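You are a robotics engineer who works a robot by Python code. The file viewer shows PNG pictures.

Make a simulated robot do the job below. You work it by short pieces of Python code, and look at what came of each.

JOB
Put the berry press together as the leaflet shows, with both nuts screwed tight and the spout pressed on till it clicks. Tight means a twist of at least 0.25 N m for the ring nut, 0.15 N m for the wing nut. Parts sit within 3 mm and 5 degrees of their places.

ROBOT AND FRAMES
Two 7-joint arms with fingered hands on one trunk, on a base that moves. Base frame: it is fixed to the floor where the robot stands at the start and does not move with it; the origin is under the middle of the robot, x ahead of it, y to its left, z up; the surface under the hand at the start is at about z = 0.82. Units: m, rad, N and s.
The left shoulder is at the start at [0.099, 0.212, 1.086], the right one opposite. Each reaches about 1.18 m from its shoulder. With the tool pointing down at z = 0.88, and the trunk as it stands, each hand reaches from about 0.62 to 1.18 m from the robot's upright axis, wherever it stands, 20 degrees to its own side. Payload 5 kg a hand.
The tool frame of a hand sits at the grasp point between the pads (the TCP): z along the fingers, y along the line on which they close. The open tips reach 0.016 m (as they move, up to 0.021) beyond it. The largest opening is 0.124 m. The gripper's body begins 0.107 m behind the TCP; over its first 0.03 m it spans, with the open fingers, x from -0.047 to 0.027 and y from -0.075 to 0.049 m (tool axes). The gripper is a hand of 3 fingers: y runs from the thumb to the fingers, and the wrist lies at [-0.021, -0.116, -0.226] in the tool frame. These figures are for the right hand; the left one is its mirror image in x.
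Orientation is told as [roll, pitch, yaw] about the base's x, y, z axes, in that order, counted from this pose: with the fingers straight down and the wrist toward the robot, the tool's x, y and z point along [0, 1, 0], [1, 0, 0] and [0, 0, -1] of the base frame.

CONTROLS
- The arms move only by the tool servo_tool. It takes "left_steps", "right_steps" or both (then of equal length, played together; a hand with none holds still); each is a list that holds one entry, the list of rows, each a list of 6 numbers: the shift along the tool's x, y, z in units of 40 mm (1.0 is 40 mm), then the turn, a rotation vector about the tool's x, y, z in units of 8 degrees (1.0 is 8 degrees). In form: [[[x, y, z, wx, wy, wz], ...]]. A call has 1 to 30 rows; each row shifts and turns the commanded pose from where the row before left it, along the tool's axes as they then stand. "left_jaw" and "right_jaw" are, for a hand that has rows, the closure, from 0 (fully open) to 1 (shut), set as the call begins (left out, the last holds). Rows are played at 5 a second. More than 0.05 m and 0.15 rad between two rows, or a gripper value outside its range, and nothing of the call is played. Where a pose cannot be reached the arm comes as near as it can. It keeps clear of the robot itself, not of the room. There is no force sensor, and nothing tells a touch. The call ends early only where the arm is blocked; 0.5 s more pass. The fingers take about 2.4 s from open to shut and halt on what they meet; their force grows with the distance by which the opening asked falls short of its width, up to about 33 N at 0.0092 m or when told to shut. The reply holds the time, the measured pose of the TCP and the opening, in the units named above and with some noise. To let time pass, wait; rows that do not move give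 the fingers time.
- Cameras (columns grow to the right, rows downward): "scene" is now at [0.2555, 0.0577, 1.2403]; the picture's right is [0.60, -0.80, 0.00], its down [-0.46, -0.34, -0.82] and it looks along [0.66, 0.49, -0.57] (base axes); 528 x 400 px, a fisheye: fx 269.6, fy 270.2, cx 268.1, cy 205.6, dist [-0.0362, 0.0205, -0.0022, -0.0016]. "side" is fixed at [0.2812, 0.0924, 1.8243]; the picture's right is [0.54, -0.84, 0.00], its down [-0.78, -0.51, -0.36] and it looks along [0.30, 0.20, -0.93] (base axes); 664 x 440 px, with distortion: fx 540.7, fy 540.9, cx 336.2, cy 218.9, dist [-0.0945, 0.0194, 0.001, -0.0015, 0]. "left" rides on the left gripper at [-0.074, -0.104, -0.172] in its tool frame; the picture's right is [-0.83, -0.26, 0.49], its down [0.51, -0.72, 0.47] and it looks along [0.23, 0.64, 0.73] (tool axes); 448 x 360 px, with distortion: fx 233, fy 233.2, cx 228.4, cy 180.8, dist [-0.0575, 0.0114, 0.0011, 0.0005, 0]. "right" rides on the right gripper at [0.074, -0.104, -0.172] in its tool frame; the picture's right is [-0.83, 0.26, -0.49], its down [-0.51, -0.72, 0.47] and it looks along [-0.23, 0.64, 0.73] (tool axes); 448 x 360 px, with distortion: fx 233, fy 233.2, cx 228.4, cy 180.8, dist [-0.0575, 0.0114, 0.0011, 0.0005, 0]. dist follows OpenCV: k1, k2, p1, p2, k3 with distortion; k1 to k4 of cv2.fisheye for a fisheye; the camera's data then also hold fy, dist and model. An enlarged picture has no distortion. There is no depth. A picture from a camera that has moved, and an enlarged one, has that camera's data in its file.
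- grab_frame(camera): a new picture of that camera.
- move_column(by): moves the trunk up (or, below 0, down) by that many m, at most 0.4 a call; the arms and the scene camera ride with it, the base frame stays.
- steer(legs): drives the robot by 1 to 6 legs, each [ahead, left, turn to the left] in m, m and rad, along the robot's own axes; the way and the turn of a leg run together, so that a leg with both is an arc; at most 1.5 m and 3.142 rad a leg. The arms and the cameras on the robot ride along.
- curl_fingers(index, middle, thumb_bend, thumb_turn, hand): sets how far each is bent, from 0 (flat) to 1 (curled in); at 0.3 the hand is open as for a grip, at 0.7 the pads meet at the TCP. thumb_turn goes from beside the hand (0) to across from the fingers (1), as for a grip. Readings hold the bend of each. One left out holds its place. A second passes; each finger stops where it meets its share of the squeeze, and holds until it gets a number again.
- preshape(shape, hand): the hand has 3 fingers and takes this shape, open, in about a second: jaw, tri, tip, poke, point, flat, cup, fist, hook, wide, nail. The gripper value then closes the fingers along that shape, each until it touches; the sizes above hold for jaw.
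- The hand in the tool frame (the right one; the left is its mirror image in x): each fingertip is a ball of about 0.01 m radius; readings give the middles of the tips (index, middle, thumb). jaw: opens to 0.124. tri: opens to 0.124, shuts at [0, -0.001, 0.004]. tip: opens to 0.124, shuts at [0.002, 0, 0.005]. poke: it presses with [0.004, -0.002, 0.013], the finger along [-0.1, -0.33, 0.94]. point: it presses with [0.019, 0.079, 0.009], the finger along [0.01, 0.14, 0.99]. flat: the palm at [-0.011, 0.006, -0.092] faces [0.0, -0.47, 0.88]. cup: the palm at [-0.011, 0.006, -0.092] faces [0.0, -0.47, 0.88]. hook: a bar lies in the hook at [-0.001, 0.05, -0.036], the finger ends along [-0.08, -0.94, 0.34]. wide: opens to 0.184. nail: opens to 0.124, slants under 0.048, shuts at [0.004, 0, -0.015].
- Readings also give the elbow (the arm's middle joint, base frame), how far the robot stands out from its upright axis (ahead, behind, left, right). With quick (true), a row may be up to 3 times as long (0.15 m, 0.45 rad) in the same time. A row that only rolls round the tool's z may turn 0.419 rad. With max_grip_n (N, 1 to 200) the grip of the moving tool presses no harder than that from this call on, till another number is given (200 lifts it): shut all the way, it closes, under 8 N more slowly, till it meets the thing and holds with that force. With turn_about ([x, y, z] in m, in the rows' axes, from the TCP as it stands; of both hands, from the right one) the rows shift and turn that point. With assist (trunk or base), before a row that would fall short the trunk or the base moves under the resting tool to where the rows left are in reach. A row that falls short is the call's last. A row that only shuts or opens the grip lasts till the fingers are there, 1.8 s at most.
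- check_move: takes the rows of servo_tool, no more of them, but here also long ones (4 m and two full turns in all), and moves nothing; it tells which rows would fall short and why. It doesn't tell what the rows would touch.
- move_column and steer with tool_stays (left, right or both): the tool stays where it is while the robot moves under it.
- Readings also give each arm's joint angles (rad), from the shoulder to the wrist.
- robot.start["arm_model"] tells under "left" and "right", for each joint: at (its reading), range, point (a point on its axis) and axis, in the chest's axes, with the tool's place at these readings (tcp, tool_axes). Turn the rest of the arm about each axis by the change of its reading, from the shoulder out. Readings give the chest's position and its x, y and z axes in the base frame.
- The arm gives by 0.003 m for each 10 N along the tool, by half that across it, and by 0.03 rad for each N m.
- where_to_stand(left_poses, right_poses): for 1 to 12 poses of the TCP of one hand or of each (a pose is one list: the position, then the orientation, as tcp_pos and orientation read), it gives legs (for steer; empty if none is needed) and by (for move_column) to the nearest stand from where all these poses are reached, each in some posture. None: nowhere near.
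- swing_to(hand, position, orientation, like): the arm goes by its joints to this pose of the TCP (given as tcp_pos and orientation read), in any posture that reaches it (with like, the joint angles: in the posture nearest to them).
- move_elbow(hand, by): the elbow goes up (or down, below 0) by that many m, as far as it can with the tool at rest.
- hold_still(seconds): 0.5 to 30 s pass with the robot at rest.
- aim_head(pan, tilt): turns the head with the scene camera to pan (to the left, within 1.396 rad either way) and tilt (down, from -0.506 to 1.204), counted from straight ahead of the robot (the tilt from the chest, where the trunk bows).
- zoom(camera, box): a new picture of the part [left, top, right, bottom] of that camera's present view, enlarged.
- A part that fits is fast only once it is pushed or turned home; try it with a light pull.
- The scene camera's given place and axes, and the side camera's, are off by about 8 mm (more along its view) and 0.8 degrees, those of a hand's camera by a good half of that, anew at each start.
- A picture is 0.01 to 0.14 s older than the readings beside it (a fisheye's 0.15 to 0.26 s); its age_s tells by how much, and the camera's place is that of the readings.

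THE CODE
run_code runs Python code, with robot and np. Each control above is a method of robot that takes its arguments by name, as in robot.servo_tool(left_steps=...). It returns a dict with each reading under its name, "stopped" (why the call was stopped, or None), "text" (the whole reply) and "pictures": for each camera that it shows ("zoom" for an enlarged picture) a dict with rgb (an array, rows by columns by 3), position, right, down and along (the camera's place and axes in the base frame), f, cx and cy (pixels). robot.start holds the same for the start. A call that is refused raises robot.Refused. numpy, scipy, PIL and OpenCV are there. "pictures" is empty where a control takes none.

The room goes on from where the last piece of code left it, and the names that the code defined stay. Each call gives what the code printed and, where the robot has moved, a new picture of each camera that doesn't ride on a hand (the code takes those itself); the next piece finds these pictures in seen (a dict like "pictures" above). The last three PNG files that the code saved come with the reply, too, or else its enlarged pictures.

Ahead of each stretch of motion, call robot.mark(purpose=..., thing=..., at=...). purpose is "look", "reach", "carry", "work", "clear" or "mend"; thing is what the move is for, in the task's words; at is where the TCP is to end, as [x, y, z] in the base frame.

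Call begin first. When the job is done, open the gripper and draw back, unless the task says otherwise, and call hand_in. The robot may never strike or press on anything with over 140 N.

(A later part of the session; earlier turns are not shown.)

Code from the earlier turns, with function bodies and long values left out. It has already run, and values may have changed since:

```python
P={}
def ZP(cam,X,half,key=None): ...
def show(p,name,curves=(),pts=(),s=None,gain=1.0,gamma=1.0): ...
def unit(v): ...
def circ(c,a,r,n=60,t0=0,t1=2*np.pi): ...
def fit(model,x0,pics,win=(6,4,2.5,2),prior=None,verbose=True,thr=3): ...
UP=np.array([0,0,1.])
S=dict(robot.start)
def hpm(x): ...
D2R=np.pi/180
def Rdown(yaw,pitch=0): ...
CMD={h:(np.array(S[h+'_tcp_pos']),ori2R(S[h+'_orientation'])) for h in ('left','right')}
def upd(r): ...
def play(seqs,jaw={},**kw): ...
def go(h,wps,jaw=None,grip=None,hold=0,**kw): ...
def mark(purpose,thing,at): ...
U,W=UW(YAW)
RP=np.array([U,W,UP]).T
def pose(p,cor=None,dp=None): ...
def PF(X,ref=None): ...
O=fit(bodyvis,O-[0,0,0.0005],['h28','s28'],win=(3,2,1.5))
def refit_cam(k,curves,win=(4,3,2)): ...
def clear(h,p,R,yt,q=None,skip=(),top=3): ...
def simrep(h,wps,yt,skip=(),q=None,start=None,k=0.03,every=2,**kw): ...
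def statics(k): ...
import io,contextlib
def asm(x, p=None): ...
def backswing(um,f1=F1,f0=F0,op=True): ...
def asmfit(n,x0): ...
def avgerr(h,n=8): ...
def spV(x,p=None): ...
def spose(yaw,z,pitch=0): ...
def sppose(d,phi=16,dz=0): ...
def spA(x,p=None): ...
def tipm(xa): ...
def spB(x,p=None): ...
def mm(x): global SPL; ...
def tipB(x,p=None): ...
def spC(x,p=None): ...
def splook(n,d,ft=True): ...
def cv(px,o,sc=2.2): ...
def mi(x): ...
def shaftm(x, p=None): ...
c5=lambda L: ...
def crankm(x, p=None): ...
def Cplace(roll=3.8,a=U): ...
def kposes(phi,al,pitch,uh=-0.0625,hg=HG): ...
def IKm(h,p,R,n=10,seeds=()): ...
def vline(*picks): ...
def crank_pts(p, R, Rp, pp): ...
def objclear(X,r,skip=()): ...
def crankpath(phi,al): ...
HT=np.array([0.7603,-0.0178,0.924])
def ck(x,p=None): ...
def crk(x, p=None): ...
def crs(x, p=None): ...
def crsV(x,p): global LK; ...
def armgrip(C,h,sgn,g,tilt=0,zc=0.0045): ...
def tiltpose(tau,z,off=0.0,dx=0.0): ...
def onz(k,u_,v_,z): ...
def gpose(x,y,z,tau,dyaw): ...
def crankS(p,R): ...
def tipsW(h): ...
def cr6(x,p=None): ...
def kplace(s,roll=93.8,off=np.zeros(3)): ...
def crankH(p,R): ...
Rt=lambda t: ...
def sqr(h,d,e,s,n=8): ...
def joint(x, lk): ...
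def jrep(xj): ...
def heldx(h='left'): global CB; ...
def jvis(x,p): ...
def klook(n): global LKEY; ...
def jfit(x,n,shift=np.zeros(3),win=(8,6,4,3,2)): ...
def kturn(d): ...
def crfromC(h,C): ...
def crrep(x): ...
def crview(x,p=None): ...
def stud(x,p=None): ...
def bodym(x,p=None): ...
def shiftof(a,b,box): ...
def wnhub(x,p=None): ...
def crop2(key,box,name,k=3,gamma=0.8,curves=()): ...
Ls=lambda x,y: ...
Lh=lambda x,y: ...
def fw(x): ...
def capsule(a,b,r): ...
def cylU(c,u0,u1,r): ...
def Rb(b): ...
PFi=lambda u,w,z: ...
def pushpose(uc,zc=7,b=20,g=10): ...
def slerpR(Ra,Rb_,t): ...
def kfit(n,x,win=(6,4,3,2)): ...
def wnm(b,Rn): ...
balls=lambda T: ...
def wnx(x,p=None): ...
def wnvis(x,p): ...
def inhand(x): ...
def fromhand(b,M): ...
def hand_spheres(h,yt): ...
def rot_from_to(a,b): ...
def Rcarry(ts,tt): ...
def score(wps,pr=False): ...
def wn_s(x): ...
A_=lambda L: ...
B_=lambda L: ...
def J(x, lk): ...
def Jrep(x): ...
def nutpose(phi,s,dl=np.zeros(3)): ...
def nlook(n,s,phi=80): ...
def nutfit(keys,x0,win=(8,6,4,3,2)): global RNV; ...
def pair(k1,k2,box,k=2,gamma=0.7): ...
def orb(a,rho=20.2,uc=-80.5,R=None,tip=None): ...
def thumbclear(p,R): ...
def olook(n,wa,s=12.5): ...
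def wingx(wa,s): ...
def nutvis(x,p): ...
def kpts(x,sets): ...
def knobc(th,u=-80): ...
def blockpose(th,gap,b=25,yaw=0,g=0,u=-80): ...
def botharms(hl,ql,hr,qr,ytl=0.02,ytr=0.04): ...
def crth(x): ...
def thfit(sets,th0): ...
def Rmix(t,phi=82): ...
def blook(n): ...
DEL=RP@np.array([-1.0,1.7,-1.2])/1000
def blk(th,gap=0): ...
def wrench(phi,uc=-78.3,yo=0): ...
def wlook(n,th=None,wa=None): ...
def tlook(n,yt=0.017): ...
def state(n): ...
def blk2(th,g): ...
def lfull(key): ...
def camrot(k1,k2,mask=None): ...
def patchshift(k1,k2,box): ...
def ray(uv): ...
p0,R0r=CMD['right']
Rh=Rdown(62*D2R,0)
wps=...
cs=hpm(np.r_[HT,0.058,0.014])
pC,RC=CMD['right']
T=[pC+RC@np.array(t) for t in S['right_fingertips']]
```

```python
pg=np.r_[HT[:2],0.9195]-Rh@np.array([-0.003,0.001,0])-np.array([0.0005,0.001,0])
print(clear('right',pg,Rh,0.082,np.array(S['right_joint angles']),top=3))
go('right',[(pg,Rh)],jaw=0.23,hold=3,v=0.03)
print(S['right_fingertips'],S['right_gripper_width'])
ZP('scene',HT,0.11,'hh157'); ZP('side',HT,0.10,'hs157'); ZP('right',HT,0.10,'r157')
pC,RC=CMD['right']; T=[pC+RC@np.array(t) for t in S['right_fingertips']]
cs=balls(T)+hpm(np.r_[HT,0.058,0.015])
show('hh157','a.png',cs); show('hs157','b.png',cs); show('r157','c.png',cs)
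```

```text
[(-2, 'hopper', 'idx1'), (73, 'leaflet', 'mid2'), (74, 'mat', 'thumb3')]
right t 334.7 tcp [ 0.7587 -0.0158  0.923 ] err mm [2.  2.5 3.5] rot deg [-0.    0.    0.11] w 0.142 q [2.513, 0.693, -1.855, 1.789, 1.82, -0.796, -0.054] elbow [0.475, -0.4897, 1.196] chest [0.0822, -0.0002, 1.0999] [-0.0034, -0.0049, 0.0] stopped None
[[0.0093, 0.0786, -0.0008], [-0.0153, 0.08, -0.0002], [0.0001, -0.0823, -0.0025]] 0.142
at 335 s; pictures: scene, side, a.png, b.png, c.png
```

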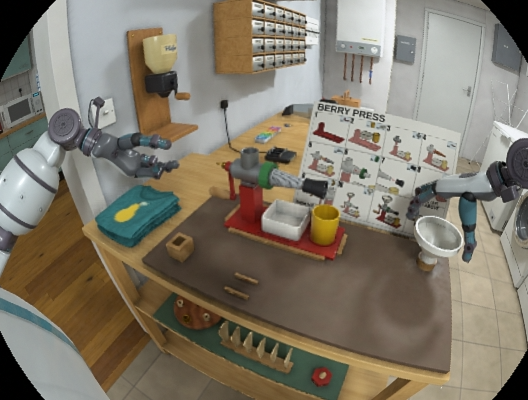

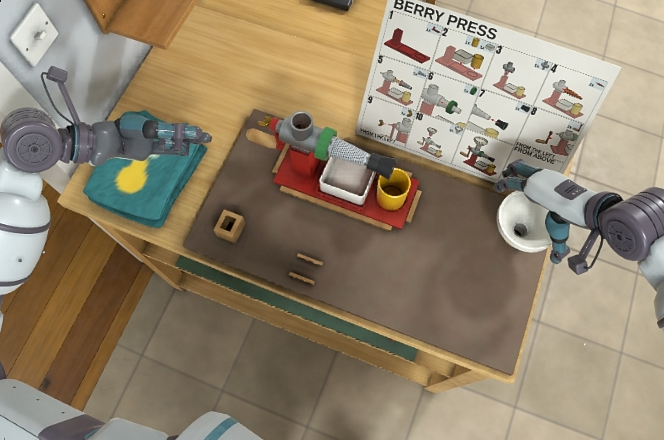

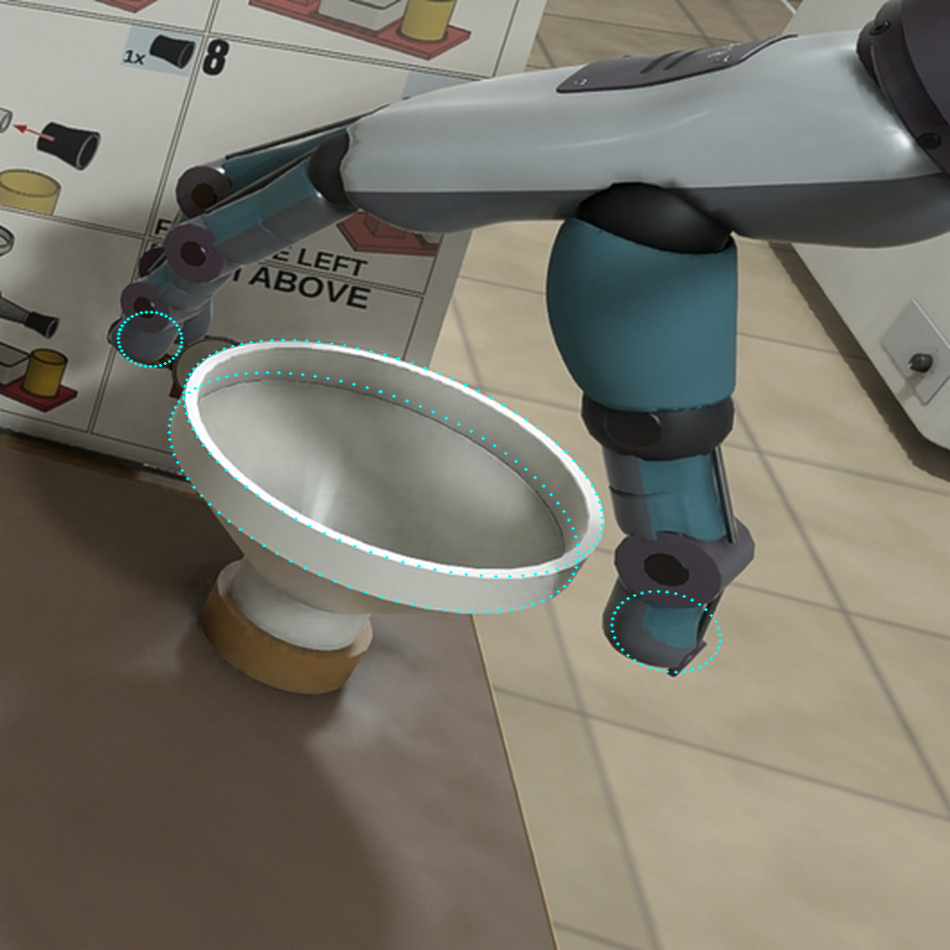

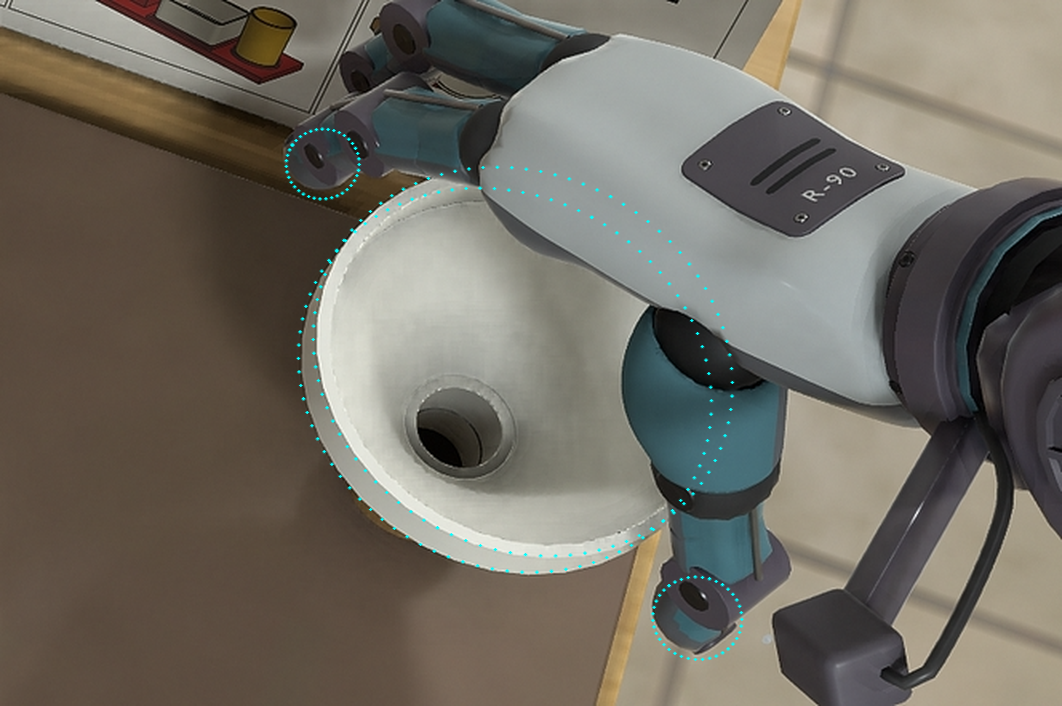

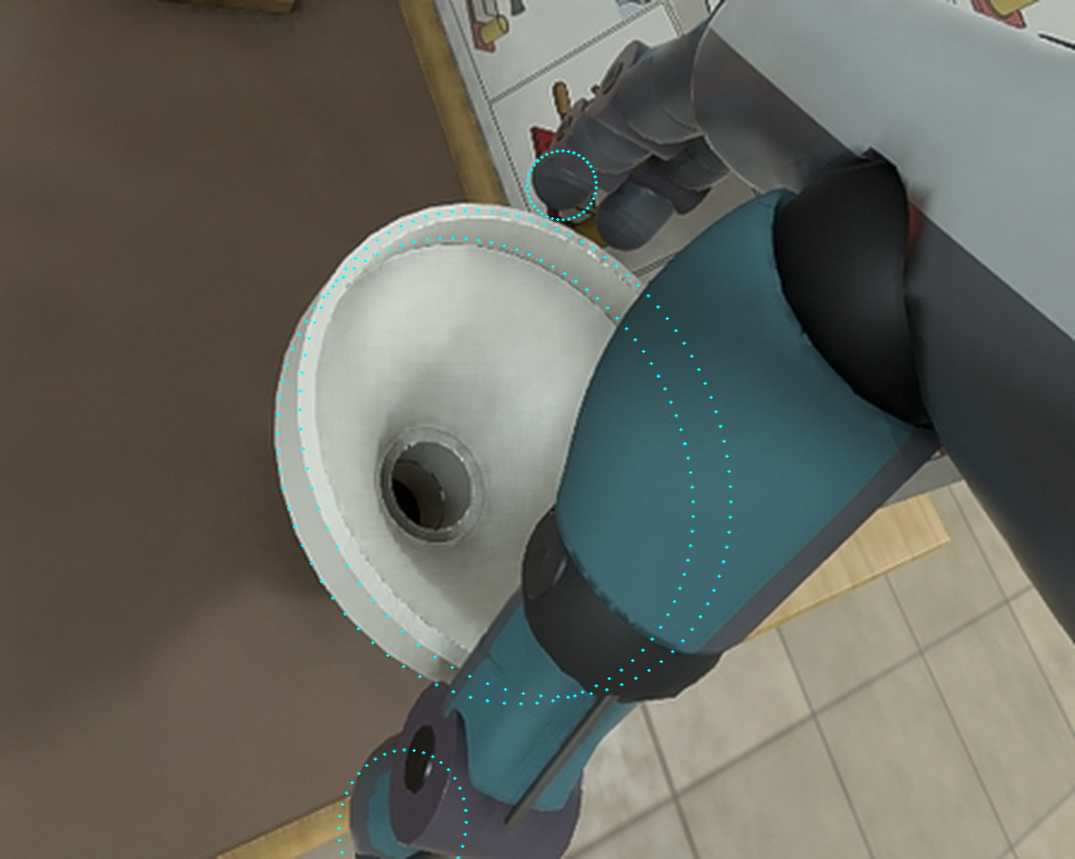

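```python
pg2=pg-UP*0.002
play({'right':[(pg2,Rh)]*6},{'right':1.0},max_grip_n=12)
print(S['right_fingertips'],S['right_gripper_width'],S['right_bend'])
def hlook(n,c,half=0.11):
    ZP('scene',c-UP*0.03,half,'hh%d'%n); ZP('side',c-UP*0.02,half*0.9,'hs%d'%n); ZP('right',c-UP*0.02,0.09,'r%d'%n)
hlook(158,HT)
pC,RC=CMD['right']; T=[pC+RC@np.array(t) for t in S['right_fingertips']]
cs=balls(T)+hpm(np.r_[HT,0.058,0.015])
show('hh158','a.png',cs); show('hs158','b.png',cs); show('r158','c.png',cs)
```

```text
right t 336.4 tcp [ 0.7585 -0.015   0.9211] err mm [1.8 3.3 3.6] rot deg [ 0.05 -0.03  0.11] w 0.1114 q [2.51, 0.693, -1.855, 1.789, 1.817, -0.794, -0.052] elbow [0.4732, -0.4924, 1.1968] chest [0.082, 0.0001, 1.0999] [-0.0034, -0.0049, 0.0] stopped None
[[0.0082, 0.067, 0.0051], [-0.0158, 0.0596, 0.0045], [0.0, -0.0718, 0.0016]] 0.1114 [0.32, 0.37, 0.34, 0.97]
at 336 s; pictures: scene, side, a.png, b.png, c.png
```

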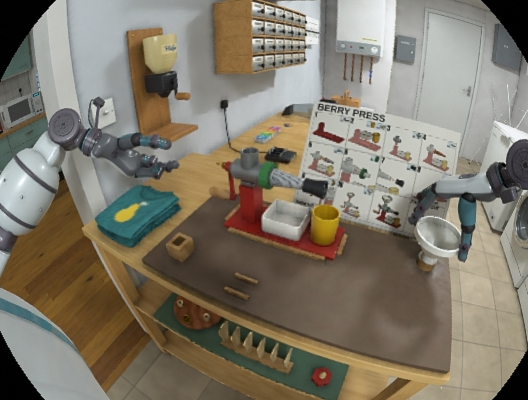

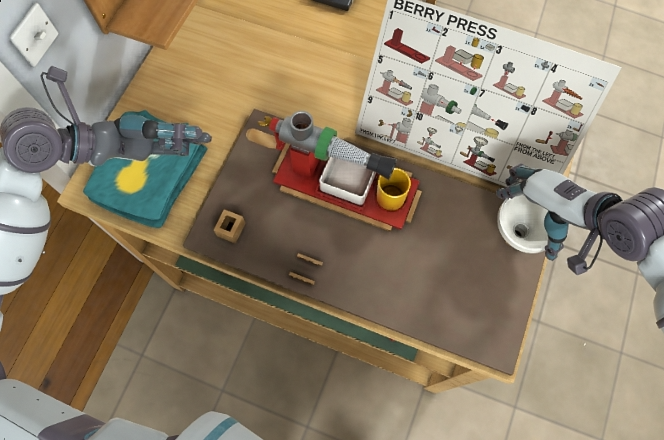

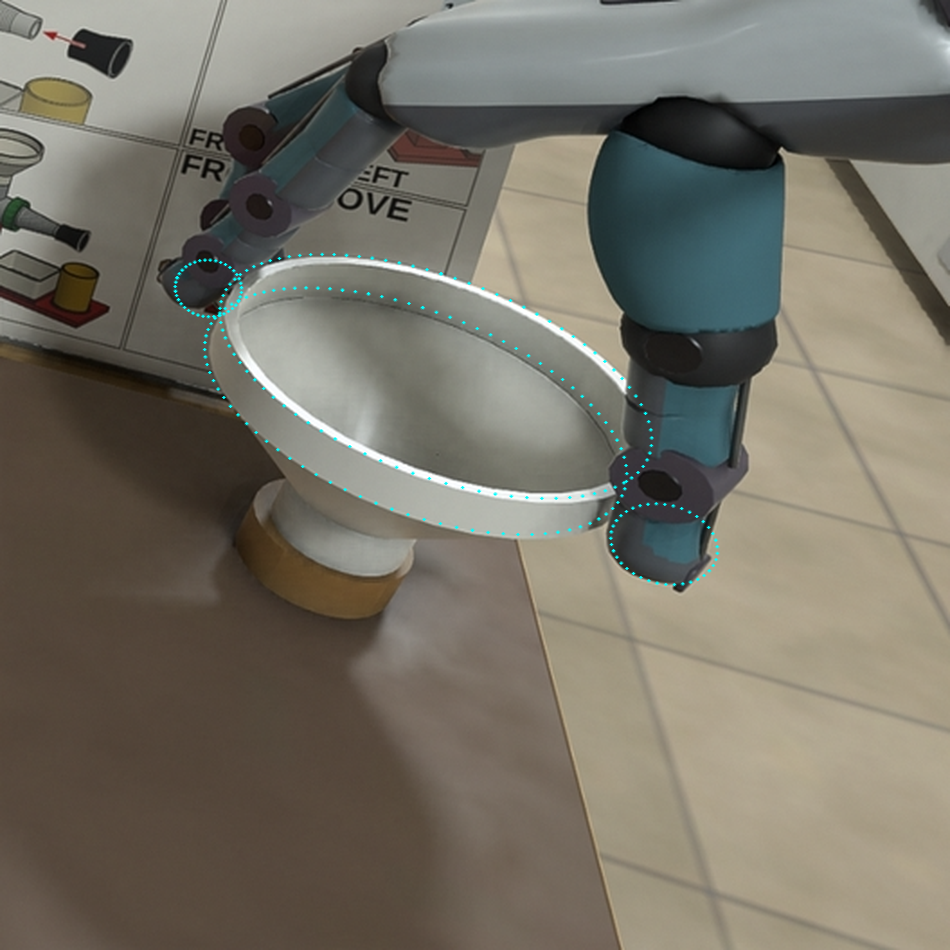

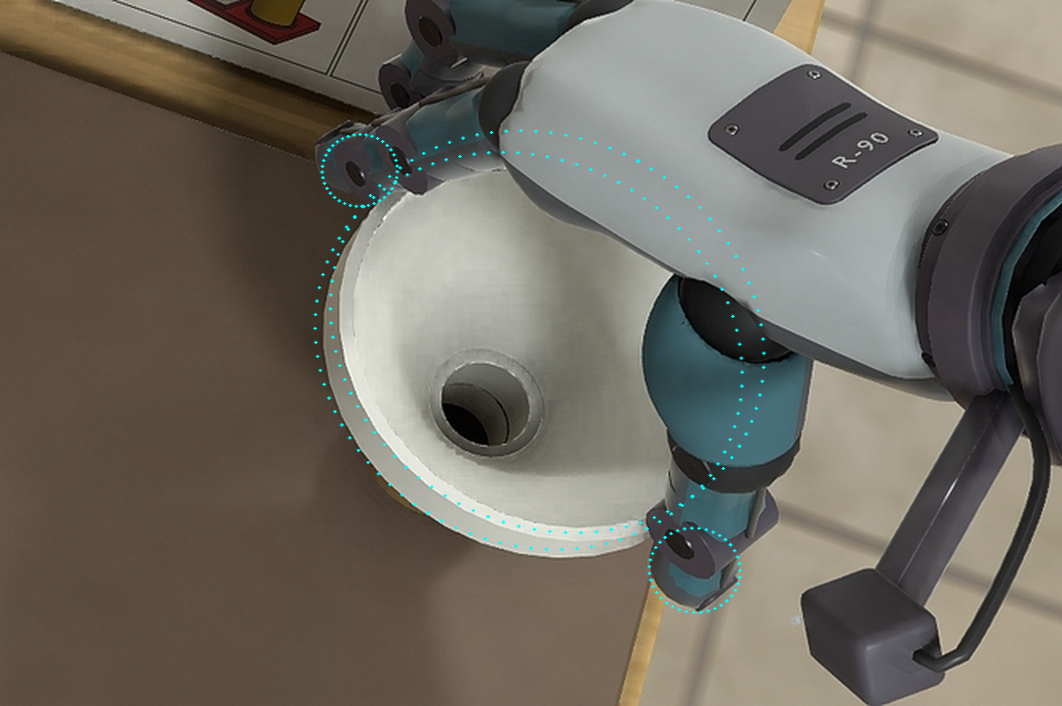

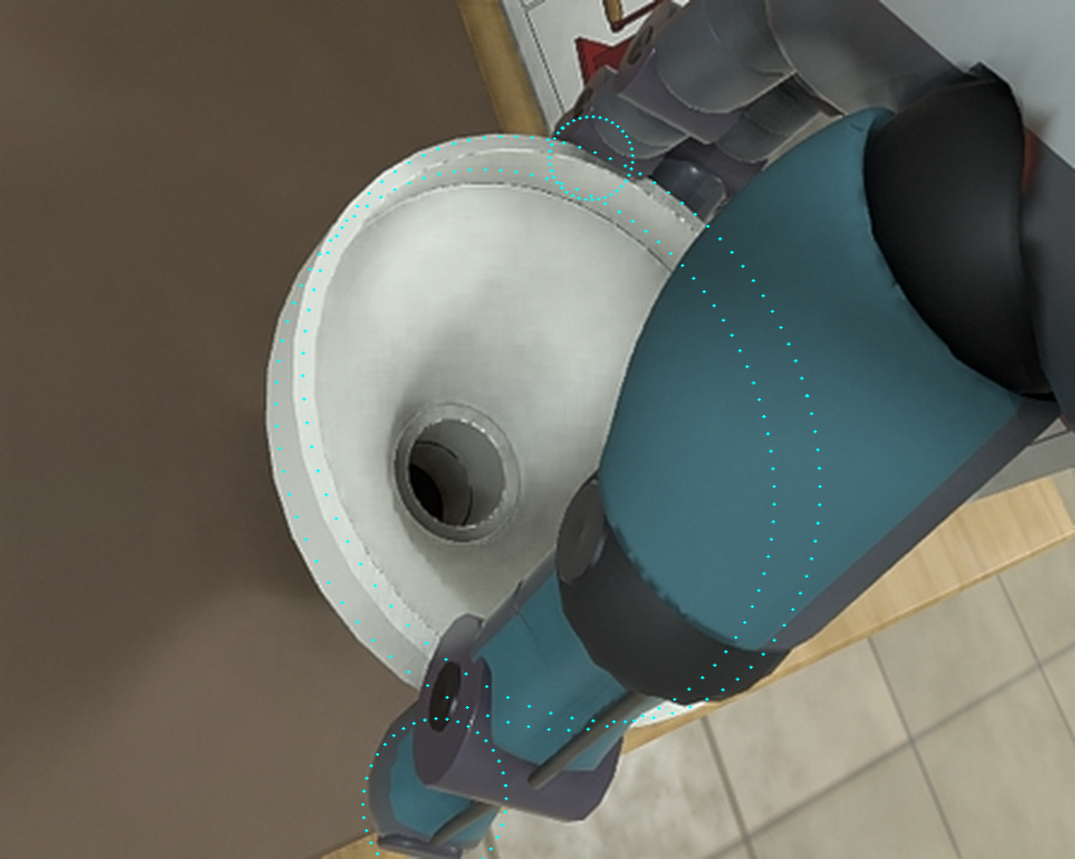

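```python
hg=np.array([0.058,0.0545,0.015,0.0545,0.0165,0.060,0.0130,0.060,0.020,0.076])
def hop(x,g=None):
    g=hg if g is None else g
    c=np.array(x[:3]); a=unit(np.array([x[3],x[4],1.]))
    return [circ(c,a,g[0],90),circ(c,a,g[1],90),circ(c-a*g[2],a,g[3],90),circ(c-a*g[2],a,g[0],90),circ(c-a*g[5],a,g[4],40),circ(c-a*g[7],a,g[6],40),circ(c-a*g[9],a,g[8],50)]
x0=np.r_[HT,0,0]
crop2('hs155',(280,150,760,590),'a.png',k=2,curves=hop(x0)).save('a.png')
crop2('hh155',(160,320,600,680),'b.png',k=2,curves=hop(x0)).save('b.png')
```

```text
at 336 s; pictures: a.png, b.png
```

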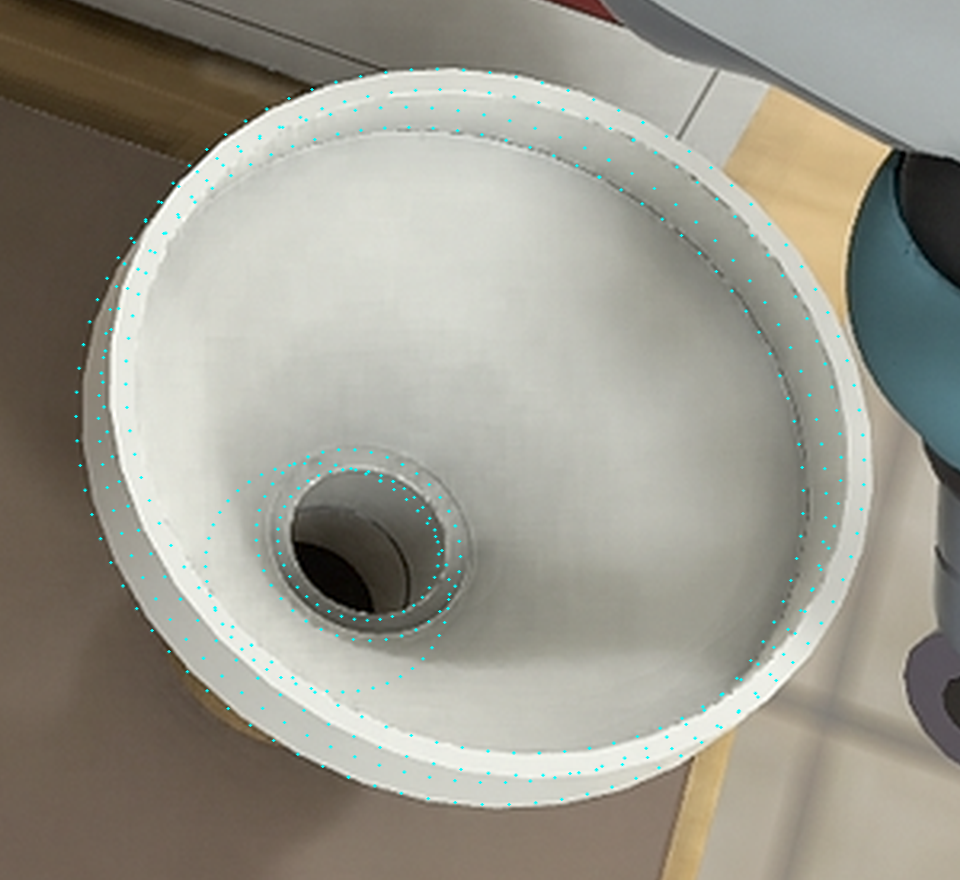

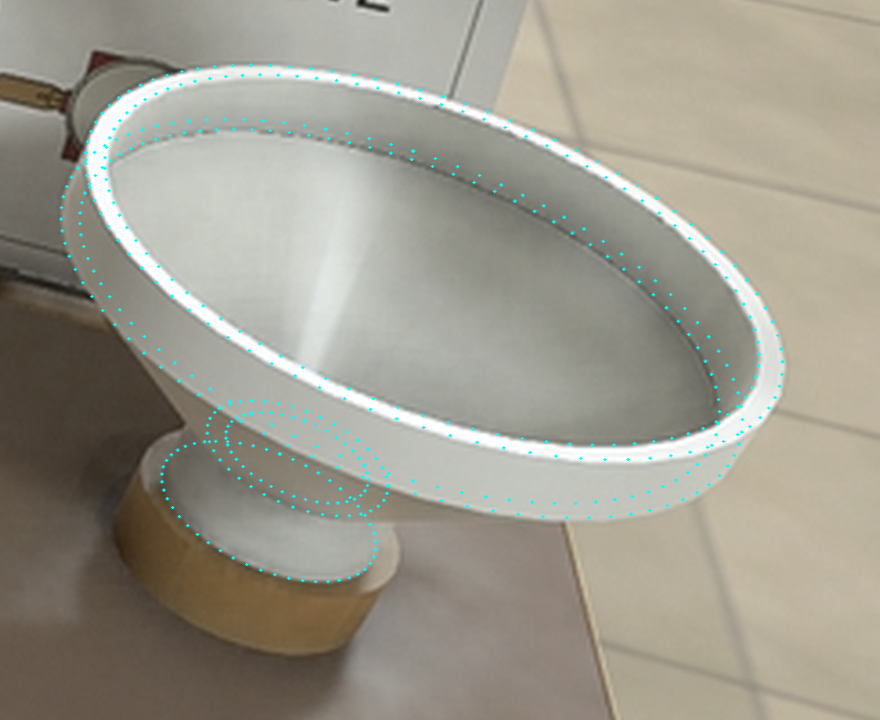

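```python
def hcirc(c,a,r,n):
    e1=unit(np.cross([0,1.,0],a)); e2=np.cross(a,e1); t=np.linspace(0,2*np.pi,n,endpoint=False)
    return c+r*(np.cos(t)[:,None]*e1+np.sin(t)[:,None]*e2)
STEM=[0.0155,0.094]
def hopc(x,g):
    c=np.array(x[:3]); a=unit(np.array([x[3],x[4],1.]))
    return [hcirc(c,a,g[0],120),hcirc(c,a,g[1],120),hcirc(c-a*g[2],a,g[3],120),hcirc(c-a*g[2],a,g[0],120),hcirc(c-a*g[5],a,g[4],48),hcirc(c-a*g[7],a,g[6],48),hcirc(c-a*g[9],a,g[8],60),hcirc(c-a*STEM[1],a,STEM[0],48)]
def hopmask(x,p,stem=False,hand=True):
    o=pose(p)[0]; c=np.array(x[:3]); a=unit(np.array([x[3],x[4],1.])); cs=hopc(x,hg); M=[]
    ho=(o-c)@a
    def rad_at(X,h):
        hx=(X-c)@a; t=(h-hx)/(ho-hx); Y=X+t[:,None]*(o-X)-c; Y=Y-np.outer(Y@a,a); return np.linalg.norm(Y,axis=1),t
    sp,lab=hand_spheres('right',0.067); pC,RC=CMD['right']; B=pC+sp[:,:3]@RC.T
    for i,X in enumerate(cs):
        n=(X-c)-np.outer((X-c)@a,a); n/=np.linalg.norm(n,axis=1)[:,None]; d=o-X; d/=np.linalg.norm(d,axis=1)[:,None]; fr=(n*d).sum(1)
        if i<2: m=np.ones(len(X),bool) if ho>0 else (fr>0.1)&(i==0)
        elif i in(2,4,5): m=(rad_at(X,0)[0]<hg[1]-0.002)&(ho>0)
        elif i==3: m=fr>0.1 if ho>-hg[2] else fr>-0.5
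        else:
            m=fr>0.05
            r,t=rad_at(X,-hg[2]); m&=(r>hg[0]+0.001)|(t<0)|(t>1)
            if i==7:
                r,t=rad_at(X,-hg[9]); m&=((r>hg[8]+0.0005)|(t<0)|(t>1))&bool(stem)
        if hand:
            tt=((B[None]-X[:,None])*d[:,None]).sum(2); D=np.linalg.norm(B[None]-X[:,None]-tt[...,None]*d[:,None],axis=2); L=np.linalg.norm(o-X,axis=1)[:,None]
            m&=~((D<sp[None,:,3]+0.003)&(tt>-0.005)&(tt<L-0.06)).any(1)
        M.append(m)
    return M
def runs(m):
    idx=np.where(m)[0]
    if len(idx)==0: return []
    return [r for r in np.split(idx,np.where(np.diff(idx)>1)[0]+1) if len(r)>=4]
def hopfit(keys,x0,geo=False,stem=False,hand=True,win=(8,5,3,2),prior=None):
    MM={id(P[k]):[runs(m) for m in hopmask(x0,P[k],stem,hand)] for k in keys}
    def model(x,p):
        cs=hopc(x,x[5:] if geo else hg); return [c[r] for c,rr in zip(cs,MM[id(p)]) for r in rr]
    x=fit(model,np.r_[x0,hg] if geo else x0,keys,win=win,prior=prior or ([.003]*3+[.05]*2+([.001]*10 if geo else [])),verbose=False)
    print('hopper top',np.round(x[:3],4),'press',PF(x[:3]),'tilt u,w deg',np.round((unit(np.r_[x[3:5],1])@RP)[:2]/D2R,2), np.round(x[5:]*1000,1)); return x
def hshow(k,x,name,stem=False,extra=(),**kw):
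    cs=hopc(x,hg); M=hopmask(x,P[k],stem); show(k,name,[c[m] for c,m in zip(cs,M) if m.any()]+list(extra),**kw)
xg=hopfit(['hs155','hh155','hh155z'],np.r_[HT,0,0],geo=True,hand=False,win=(4,3,2))
hg=xg[5:].copy(); xh0=xg[:5]
x1=hopfit(['hs157','hh157'],xh0)
x2=hopfit(['hs158','hh158'],xh0+np.array([-0.002,-0.003,0.001,-0.02,-0.03]))
hshow('hh158',x2,'a.png'); hshow('hs158',x2,'b.png'); hshow('r158',x2,'c.png')
```

```text
hopper top [ 0.7614 -0.0187  0.9228] press [434.6  18.8 -44.9] tilt u,w deg [0.13 0.26] [58.3 54.5 15.2 54.4 16.2 56.6 12.4 57.5 19.6 75.8]
hopper top [ 0.7614 -0.0189  0.9228] press [434.8  18.8 -44.9] tilt u,w deg [0.26 0.22] []
hopper top [ 0.7604 -0.0205  0.9233] press [436.2  17.5 -44.4] tilt u,w deg [0.51 0.04] []
at 336 s; pictures: a.png, b.png, c.png
```

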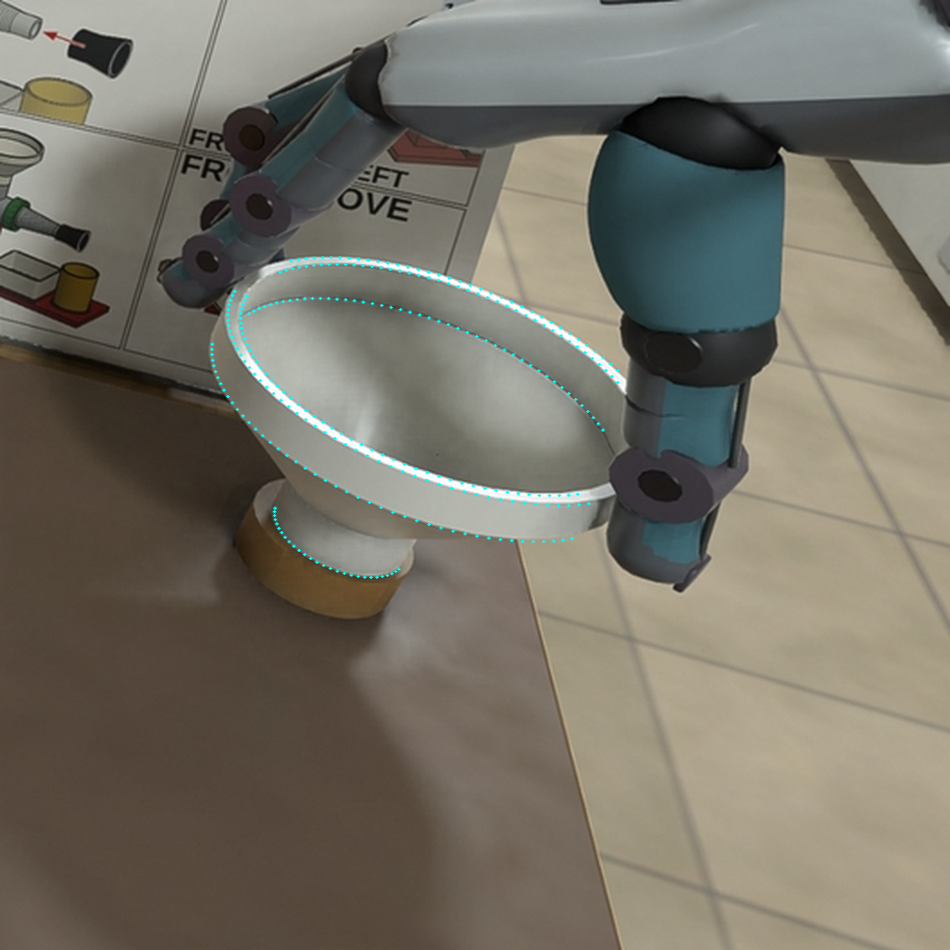

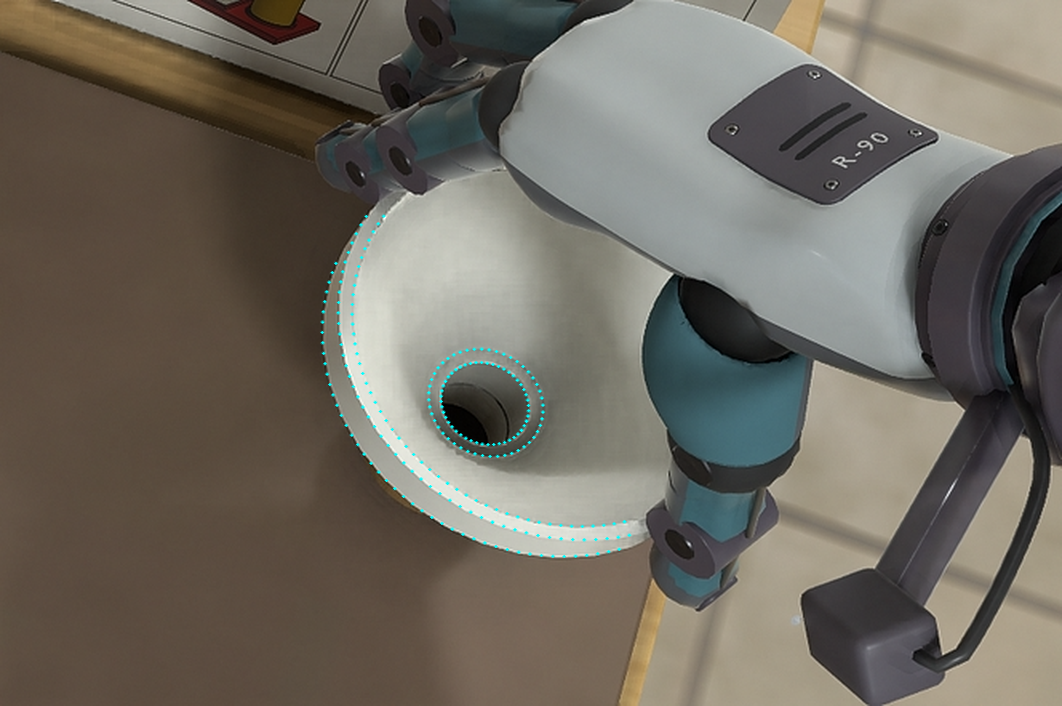

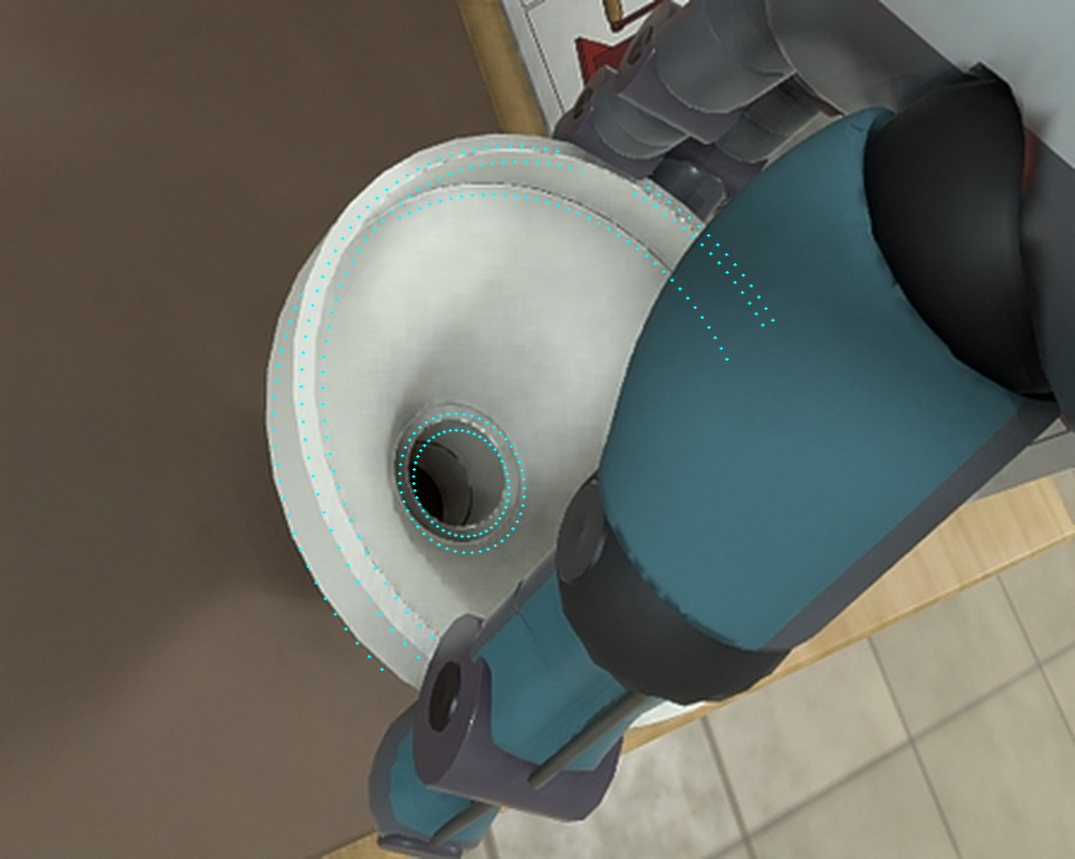

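```python
NK=O+UP*0.0502
mark('carry','hopper',np.r_[NK[:2],1.09])
go('right',[(pg2+UP*0.04,Rh)],hold=3,v=0.015)
print(S['right_fingertips'],S['right_gripper_width'],S['right_bend'])
x3=x2+np.array([0,0,0.04,0,0]); hlook(159,x3[:3]-UP*0.01,0.11)
x3=hopfit(['hs159','hh159'],x3)
hshow('hh159',x3,'a.png',stem=True); hshow('hs159',x3,'b.png')
ZP('scene',x3[:3]-UP*0.09,0.045,'hh159z'); hshow('hh159z',x3,'c.png',stem=True,gamma=0.8)
```

```text
right t 337.7 tcp [ 0.7583 -0.0163  0.9616] err mm [1.6 2.  4.1] rot deg [0.   0.   0.11] w 0.1099 q [2.543, 0.695, -1.82, 1.777, 1.859, -0.848, -0.061] elbow [0.4692, -0.4886, 1.2118] chest [0.0821, -0.0003, 1.1008] [-0.0034, -0.0049, 0.0] stopped None
[[0.0088, 0.0653, 0.0057], [-0.0155, 0.0608, 0.0051], [-0.0003, -0.0689, 0.0034]] 0.1099 [0.33, 0.37, 0.35, 0.98]
hopper top [ 0.7599 -0.0197  0.9618] press [435.3  17.2  -5.9] tilt u,w deg [-1.79  0.22] []
at 338 s; pictures: scene, side, a.png, b.png, c.png
```

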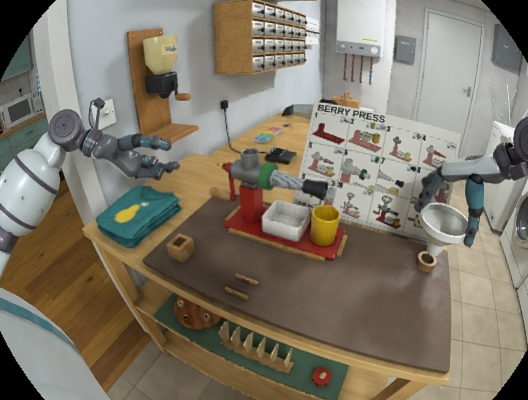

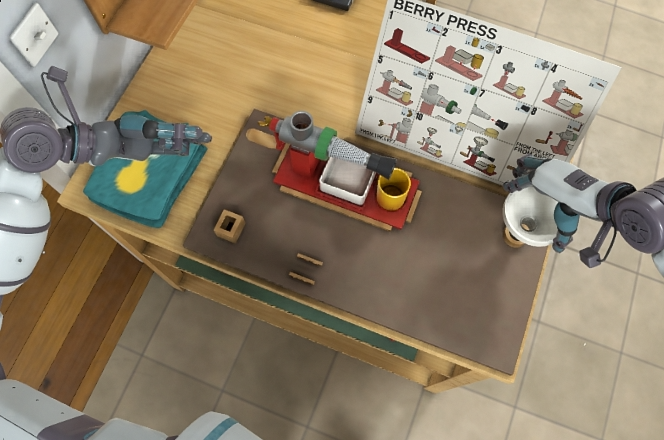

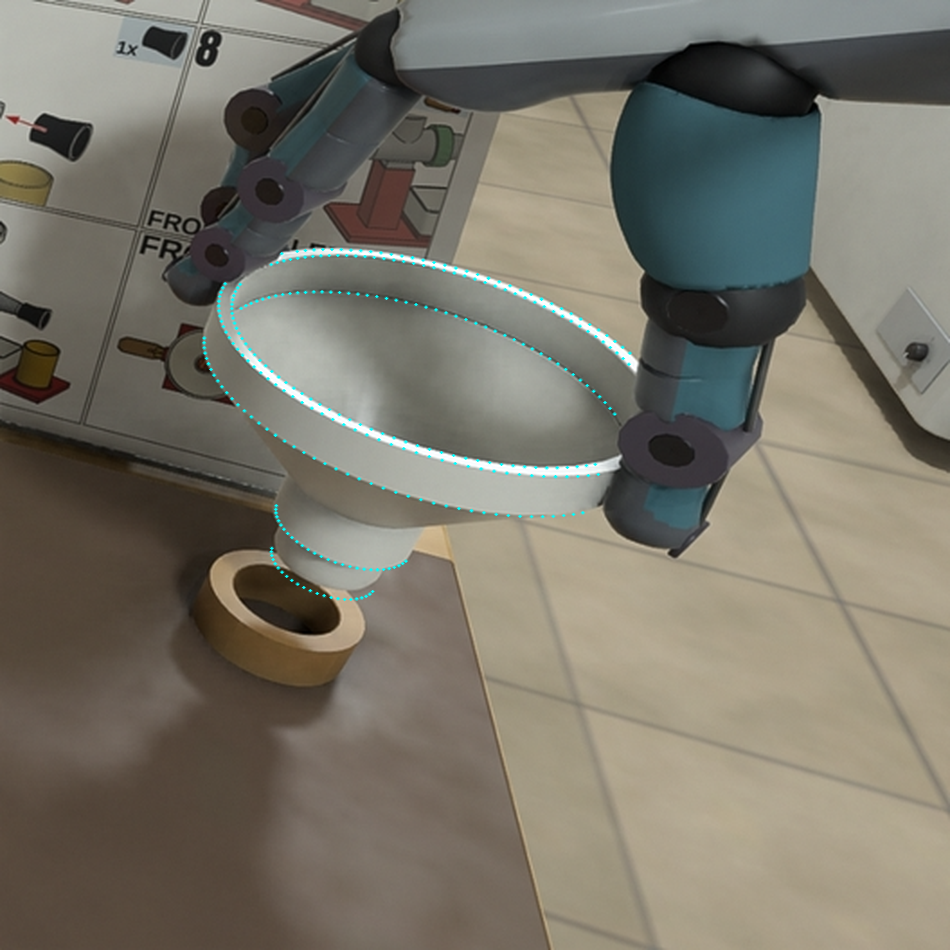

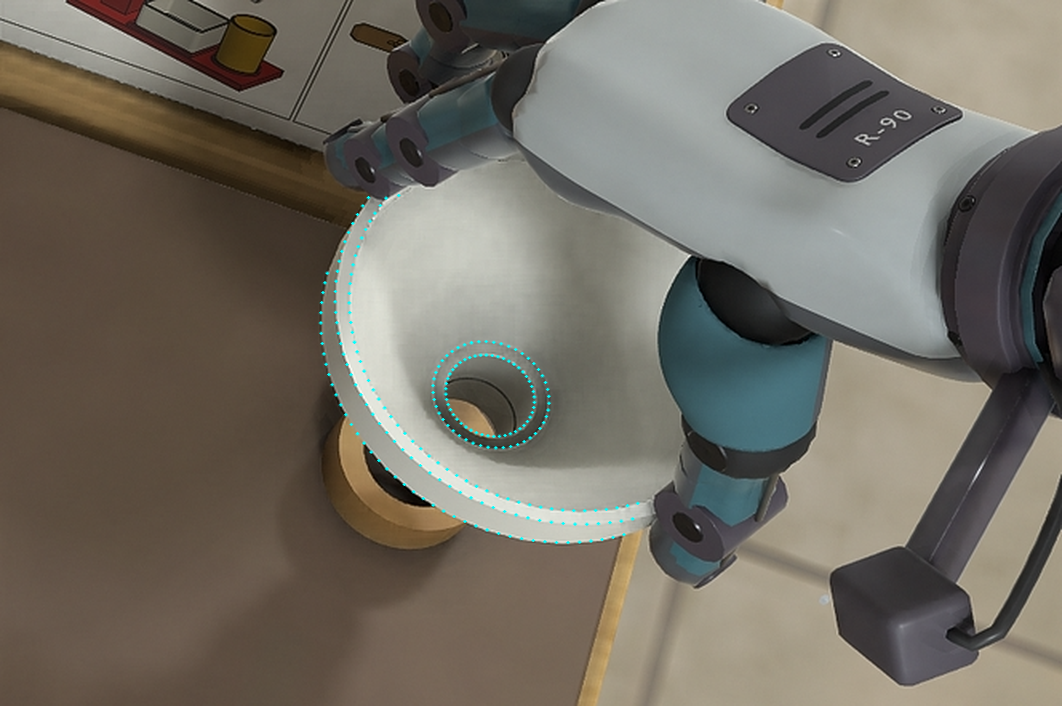

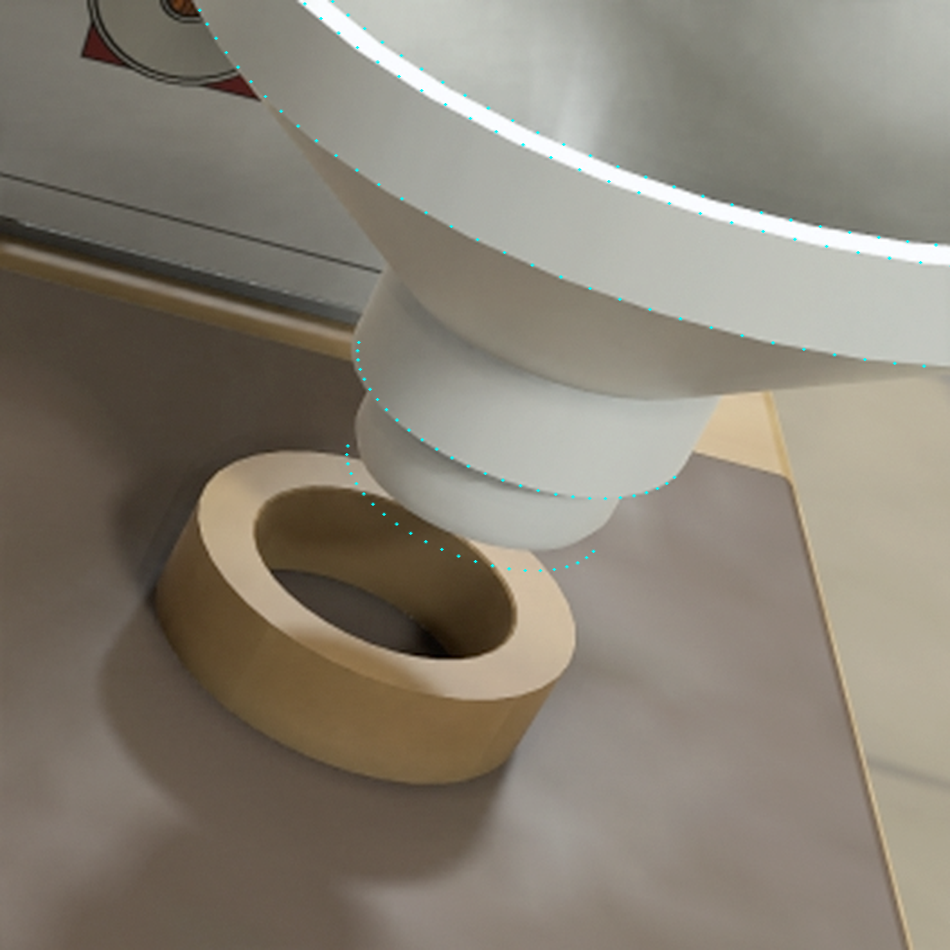

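```python
a3=unit(np.r_[x3[3:5],1]); 
def stemm(y,p=None):
    X=hcirc(x3[:3]-a3*y[1],a3,y[0],90); o=pose(P['hh159z'])[0]; n=X-X.mean(0); return [X[r] for r in runs(((o-X)*n).sum(1)>0.0005)]
rr=runs(((pose(P['hh159z'])[0]-hcirc(x3[:3]-a3*0.09,a3,0.0155,90))*(hcirc(np.zeros(3),a3,0.0155,90))).sum(1)>0.0005)
y=fit(lambda y:[hcirc(x3[:3]-a3*y[1],a3,y[0],90)[r] for r in rr],[0.0153,0.0905],['hh159z'],win=(5,3,2)); STEM[:]=list(y)
ZP('side',NK,0.032,'ns160'); ZP('scene',NK-UP*0.02,0.06,'nh160'); ZP('left',NK,0.04,'nl160')
with contextlib.redirect_stdout(io.StringIO()): refit_cam('nh160',statics(0)[5:])
def neck(x): 
    c=np.array(x[:3]); return [hcirc(c,UP,x[3],72),hcirc(c,UP,x[4],72)]
xn=fit(neck,np.r_[NK,0.02,0.0168],['ns160','nh160'],win=(8,5,3,2)); print(PF(xn[:3]))
show('ns160','a.png',neck(xn),gamma=0.8); show('nh160','b.png',neck(xn),gamma=0.8); show('nl160','c.png',neck(xn),gamma=0.7)
```

```text
fit [0.0151 0.0911] med res 0.3 n 33
fit [0.6618 0.4042 1.017  0.0201 0.016 ] med res 0.49 n 228
[ 0.5  0.5 49.3]
at 338 s; pictures: a.png, b.png, c.png
```

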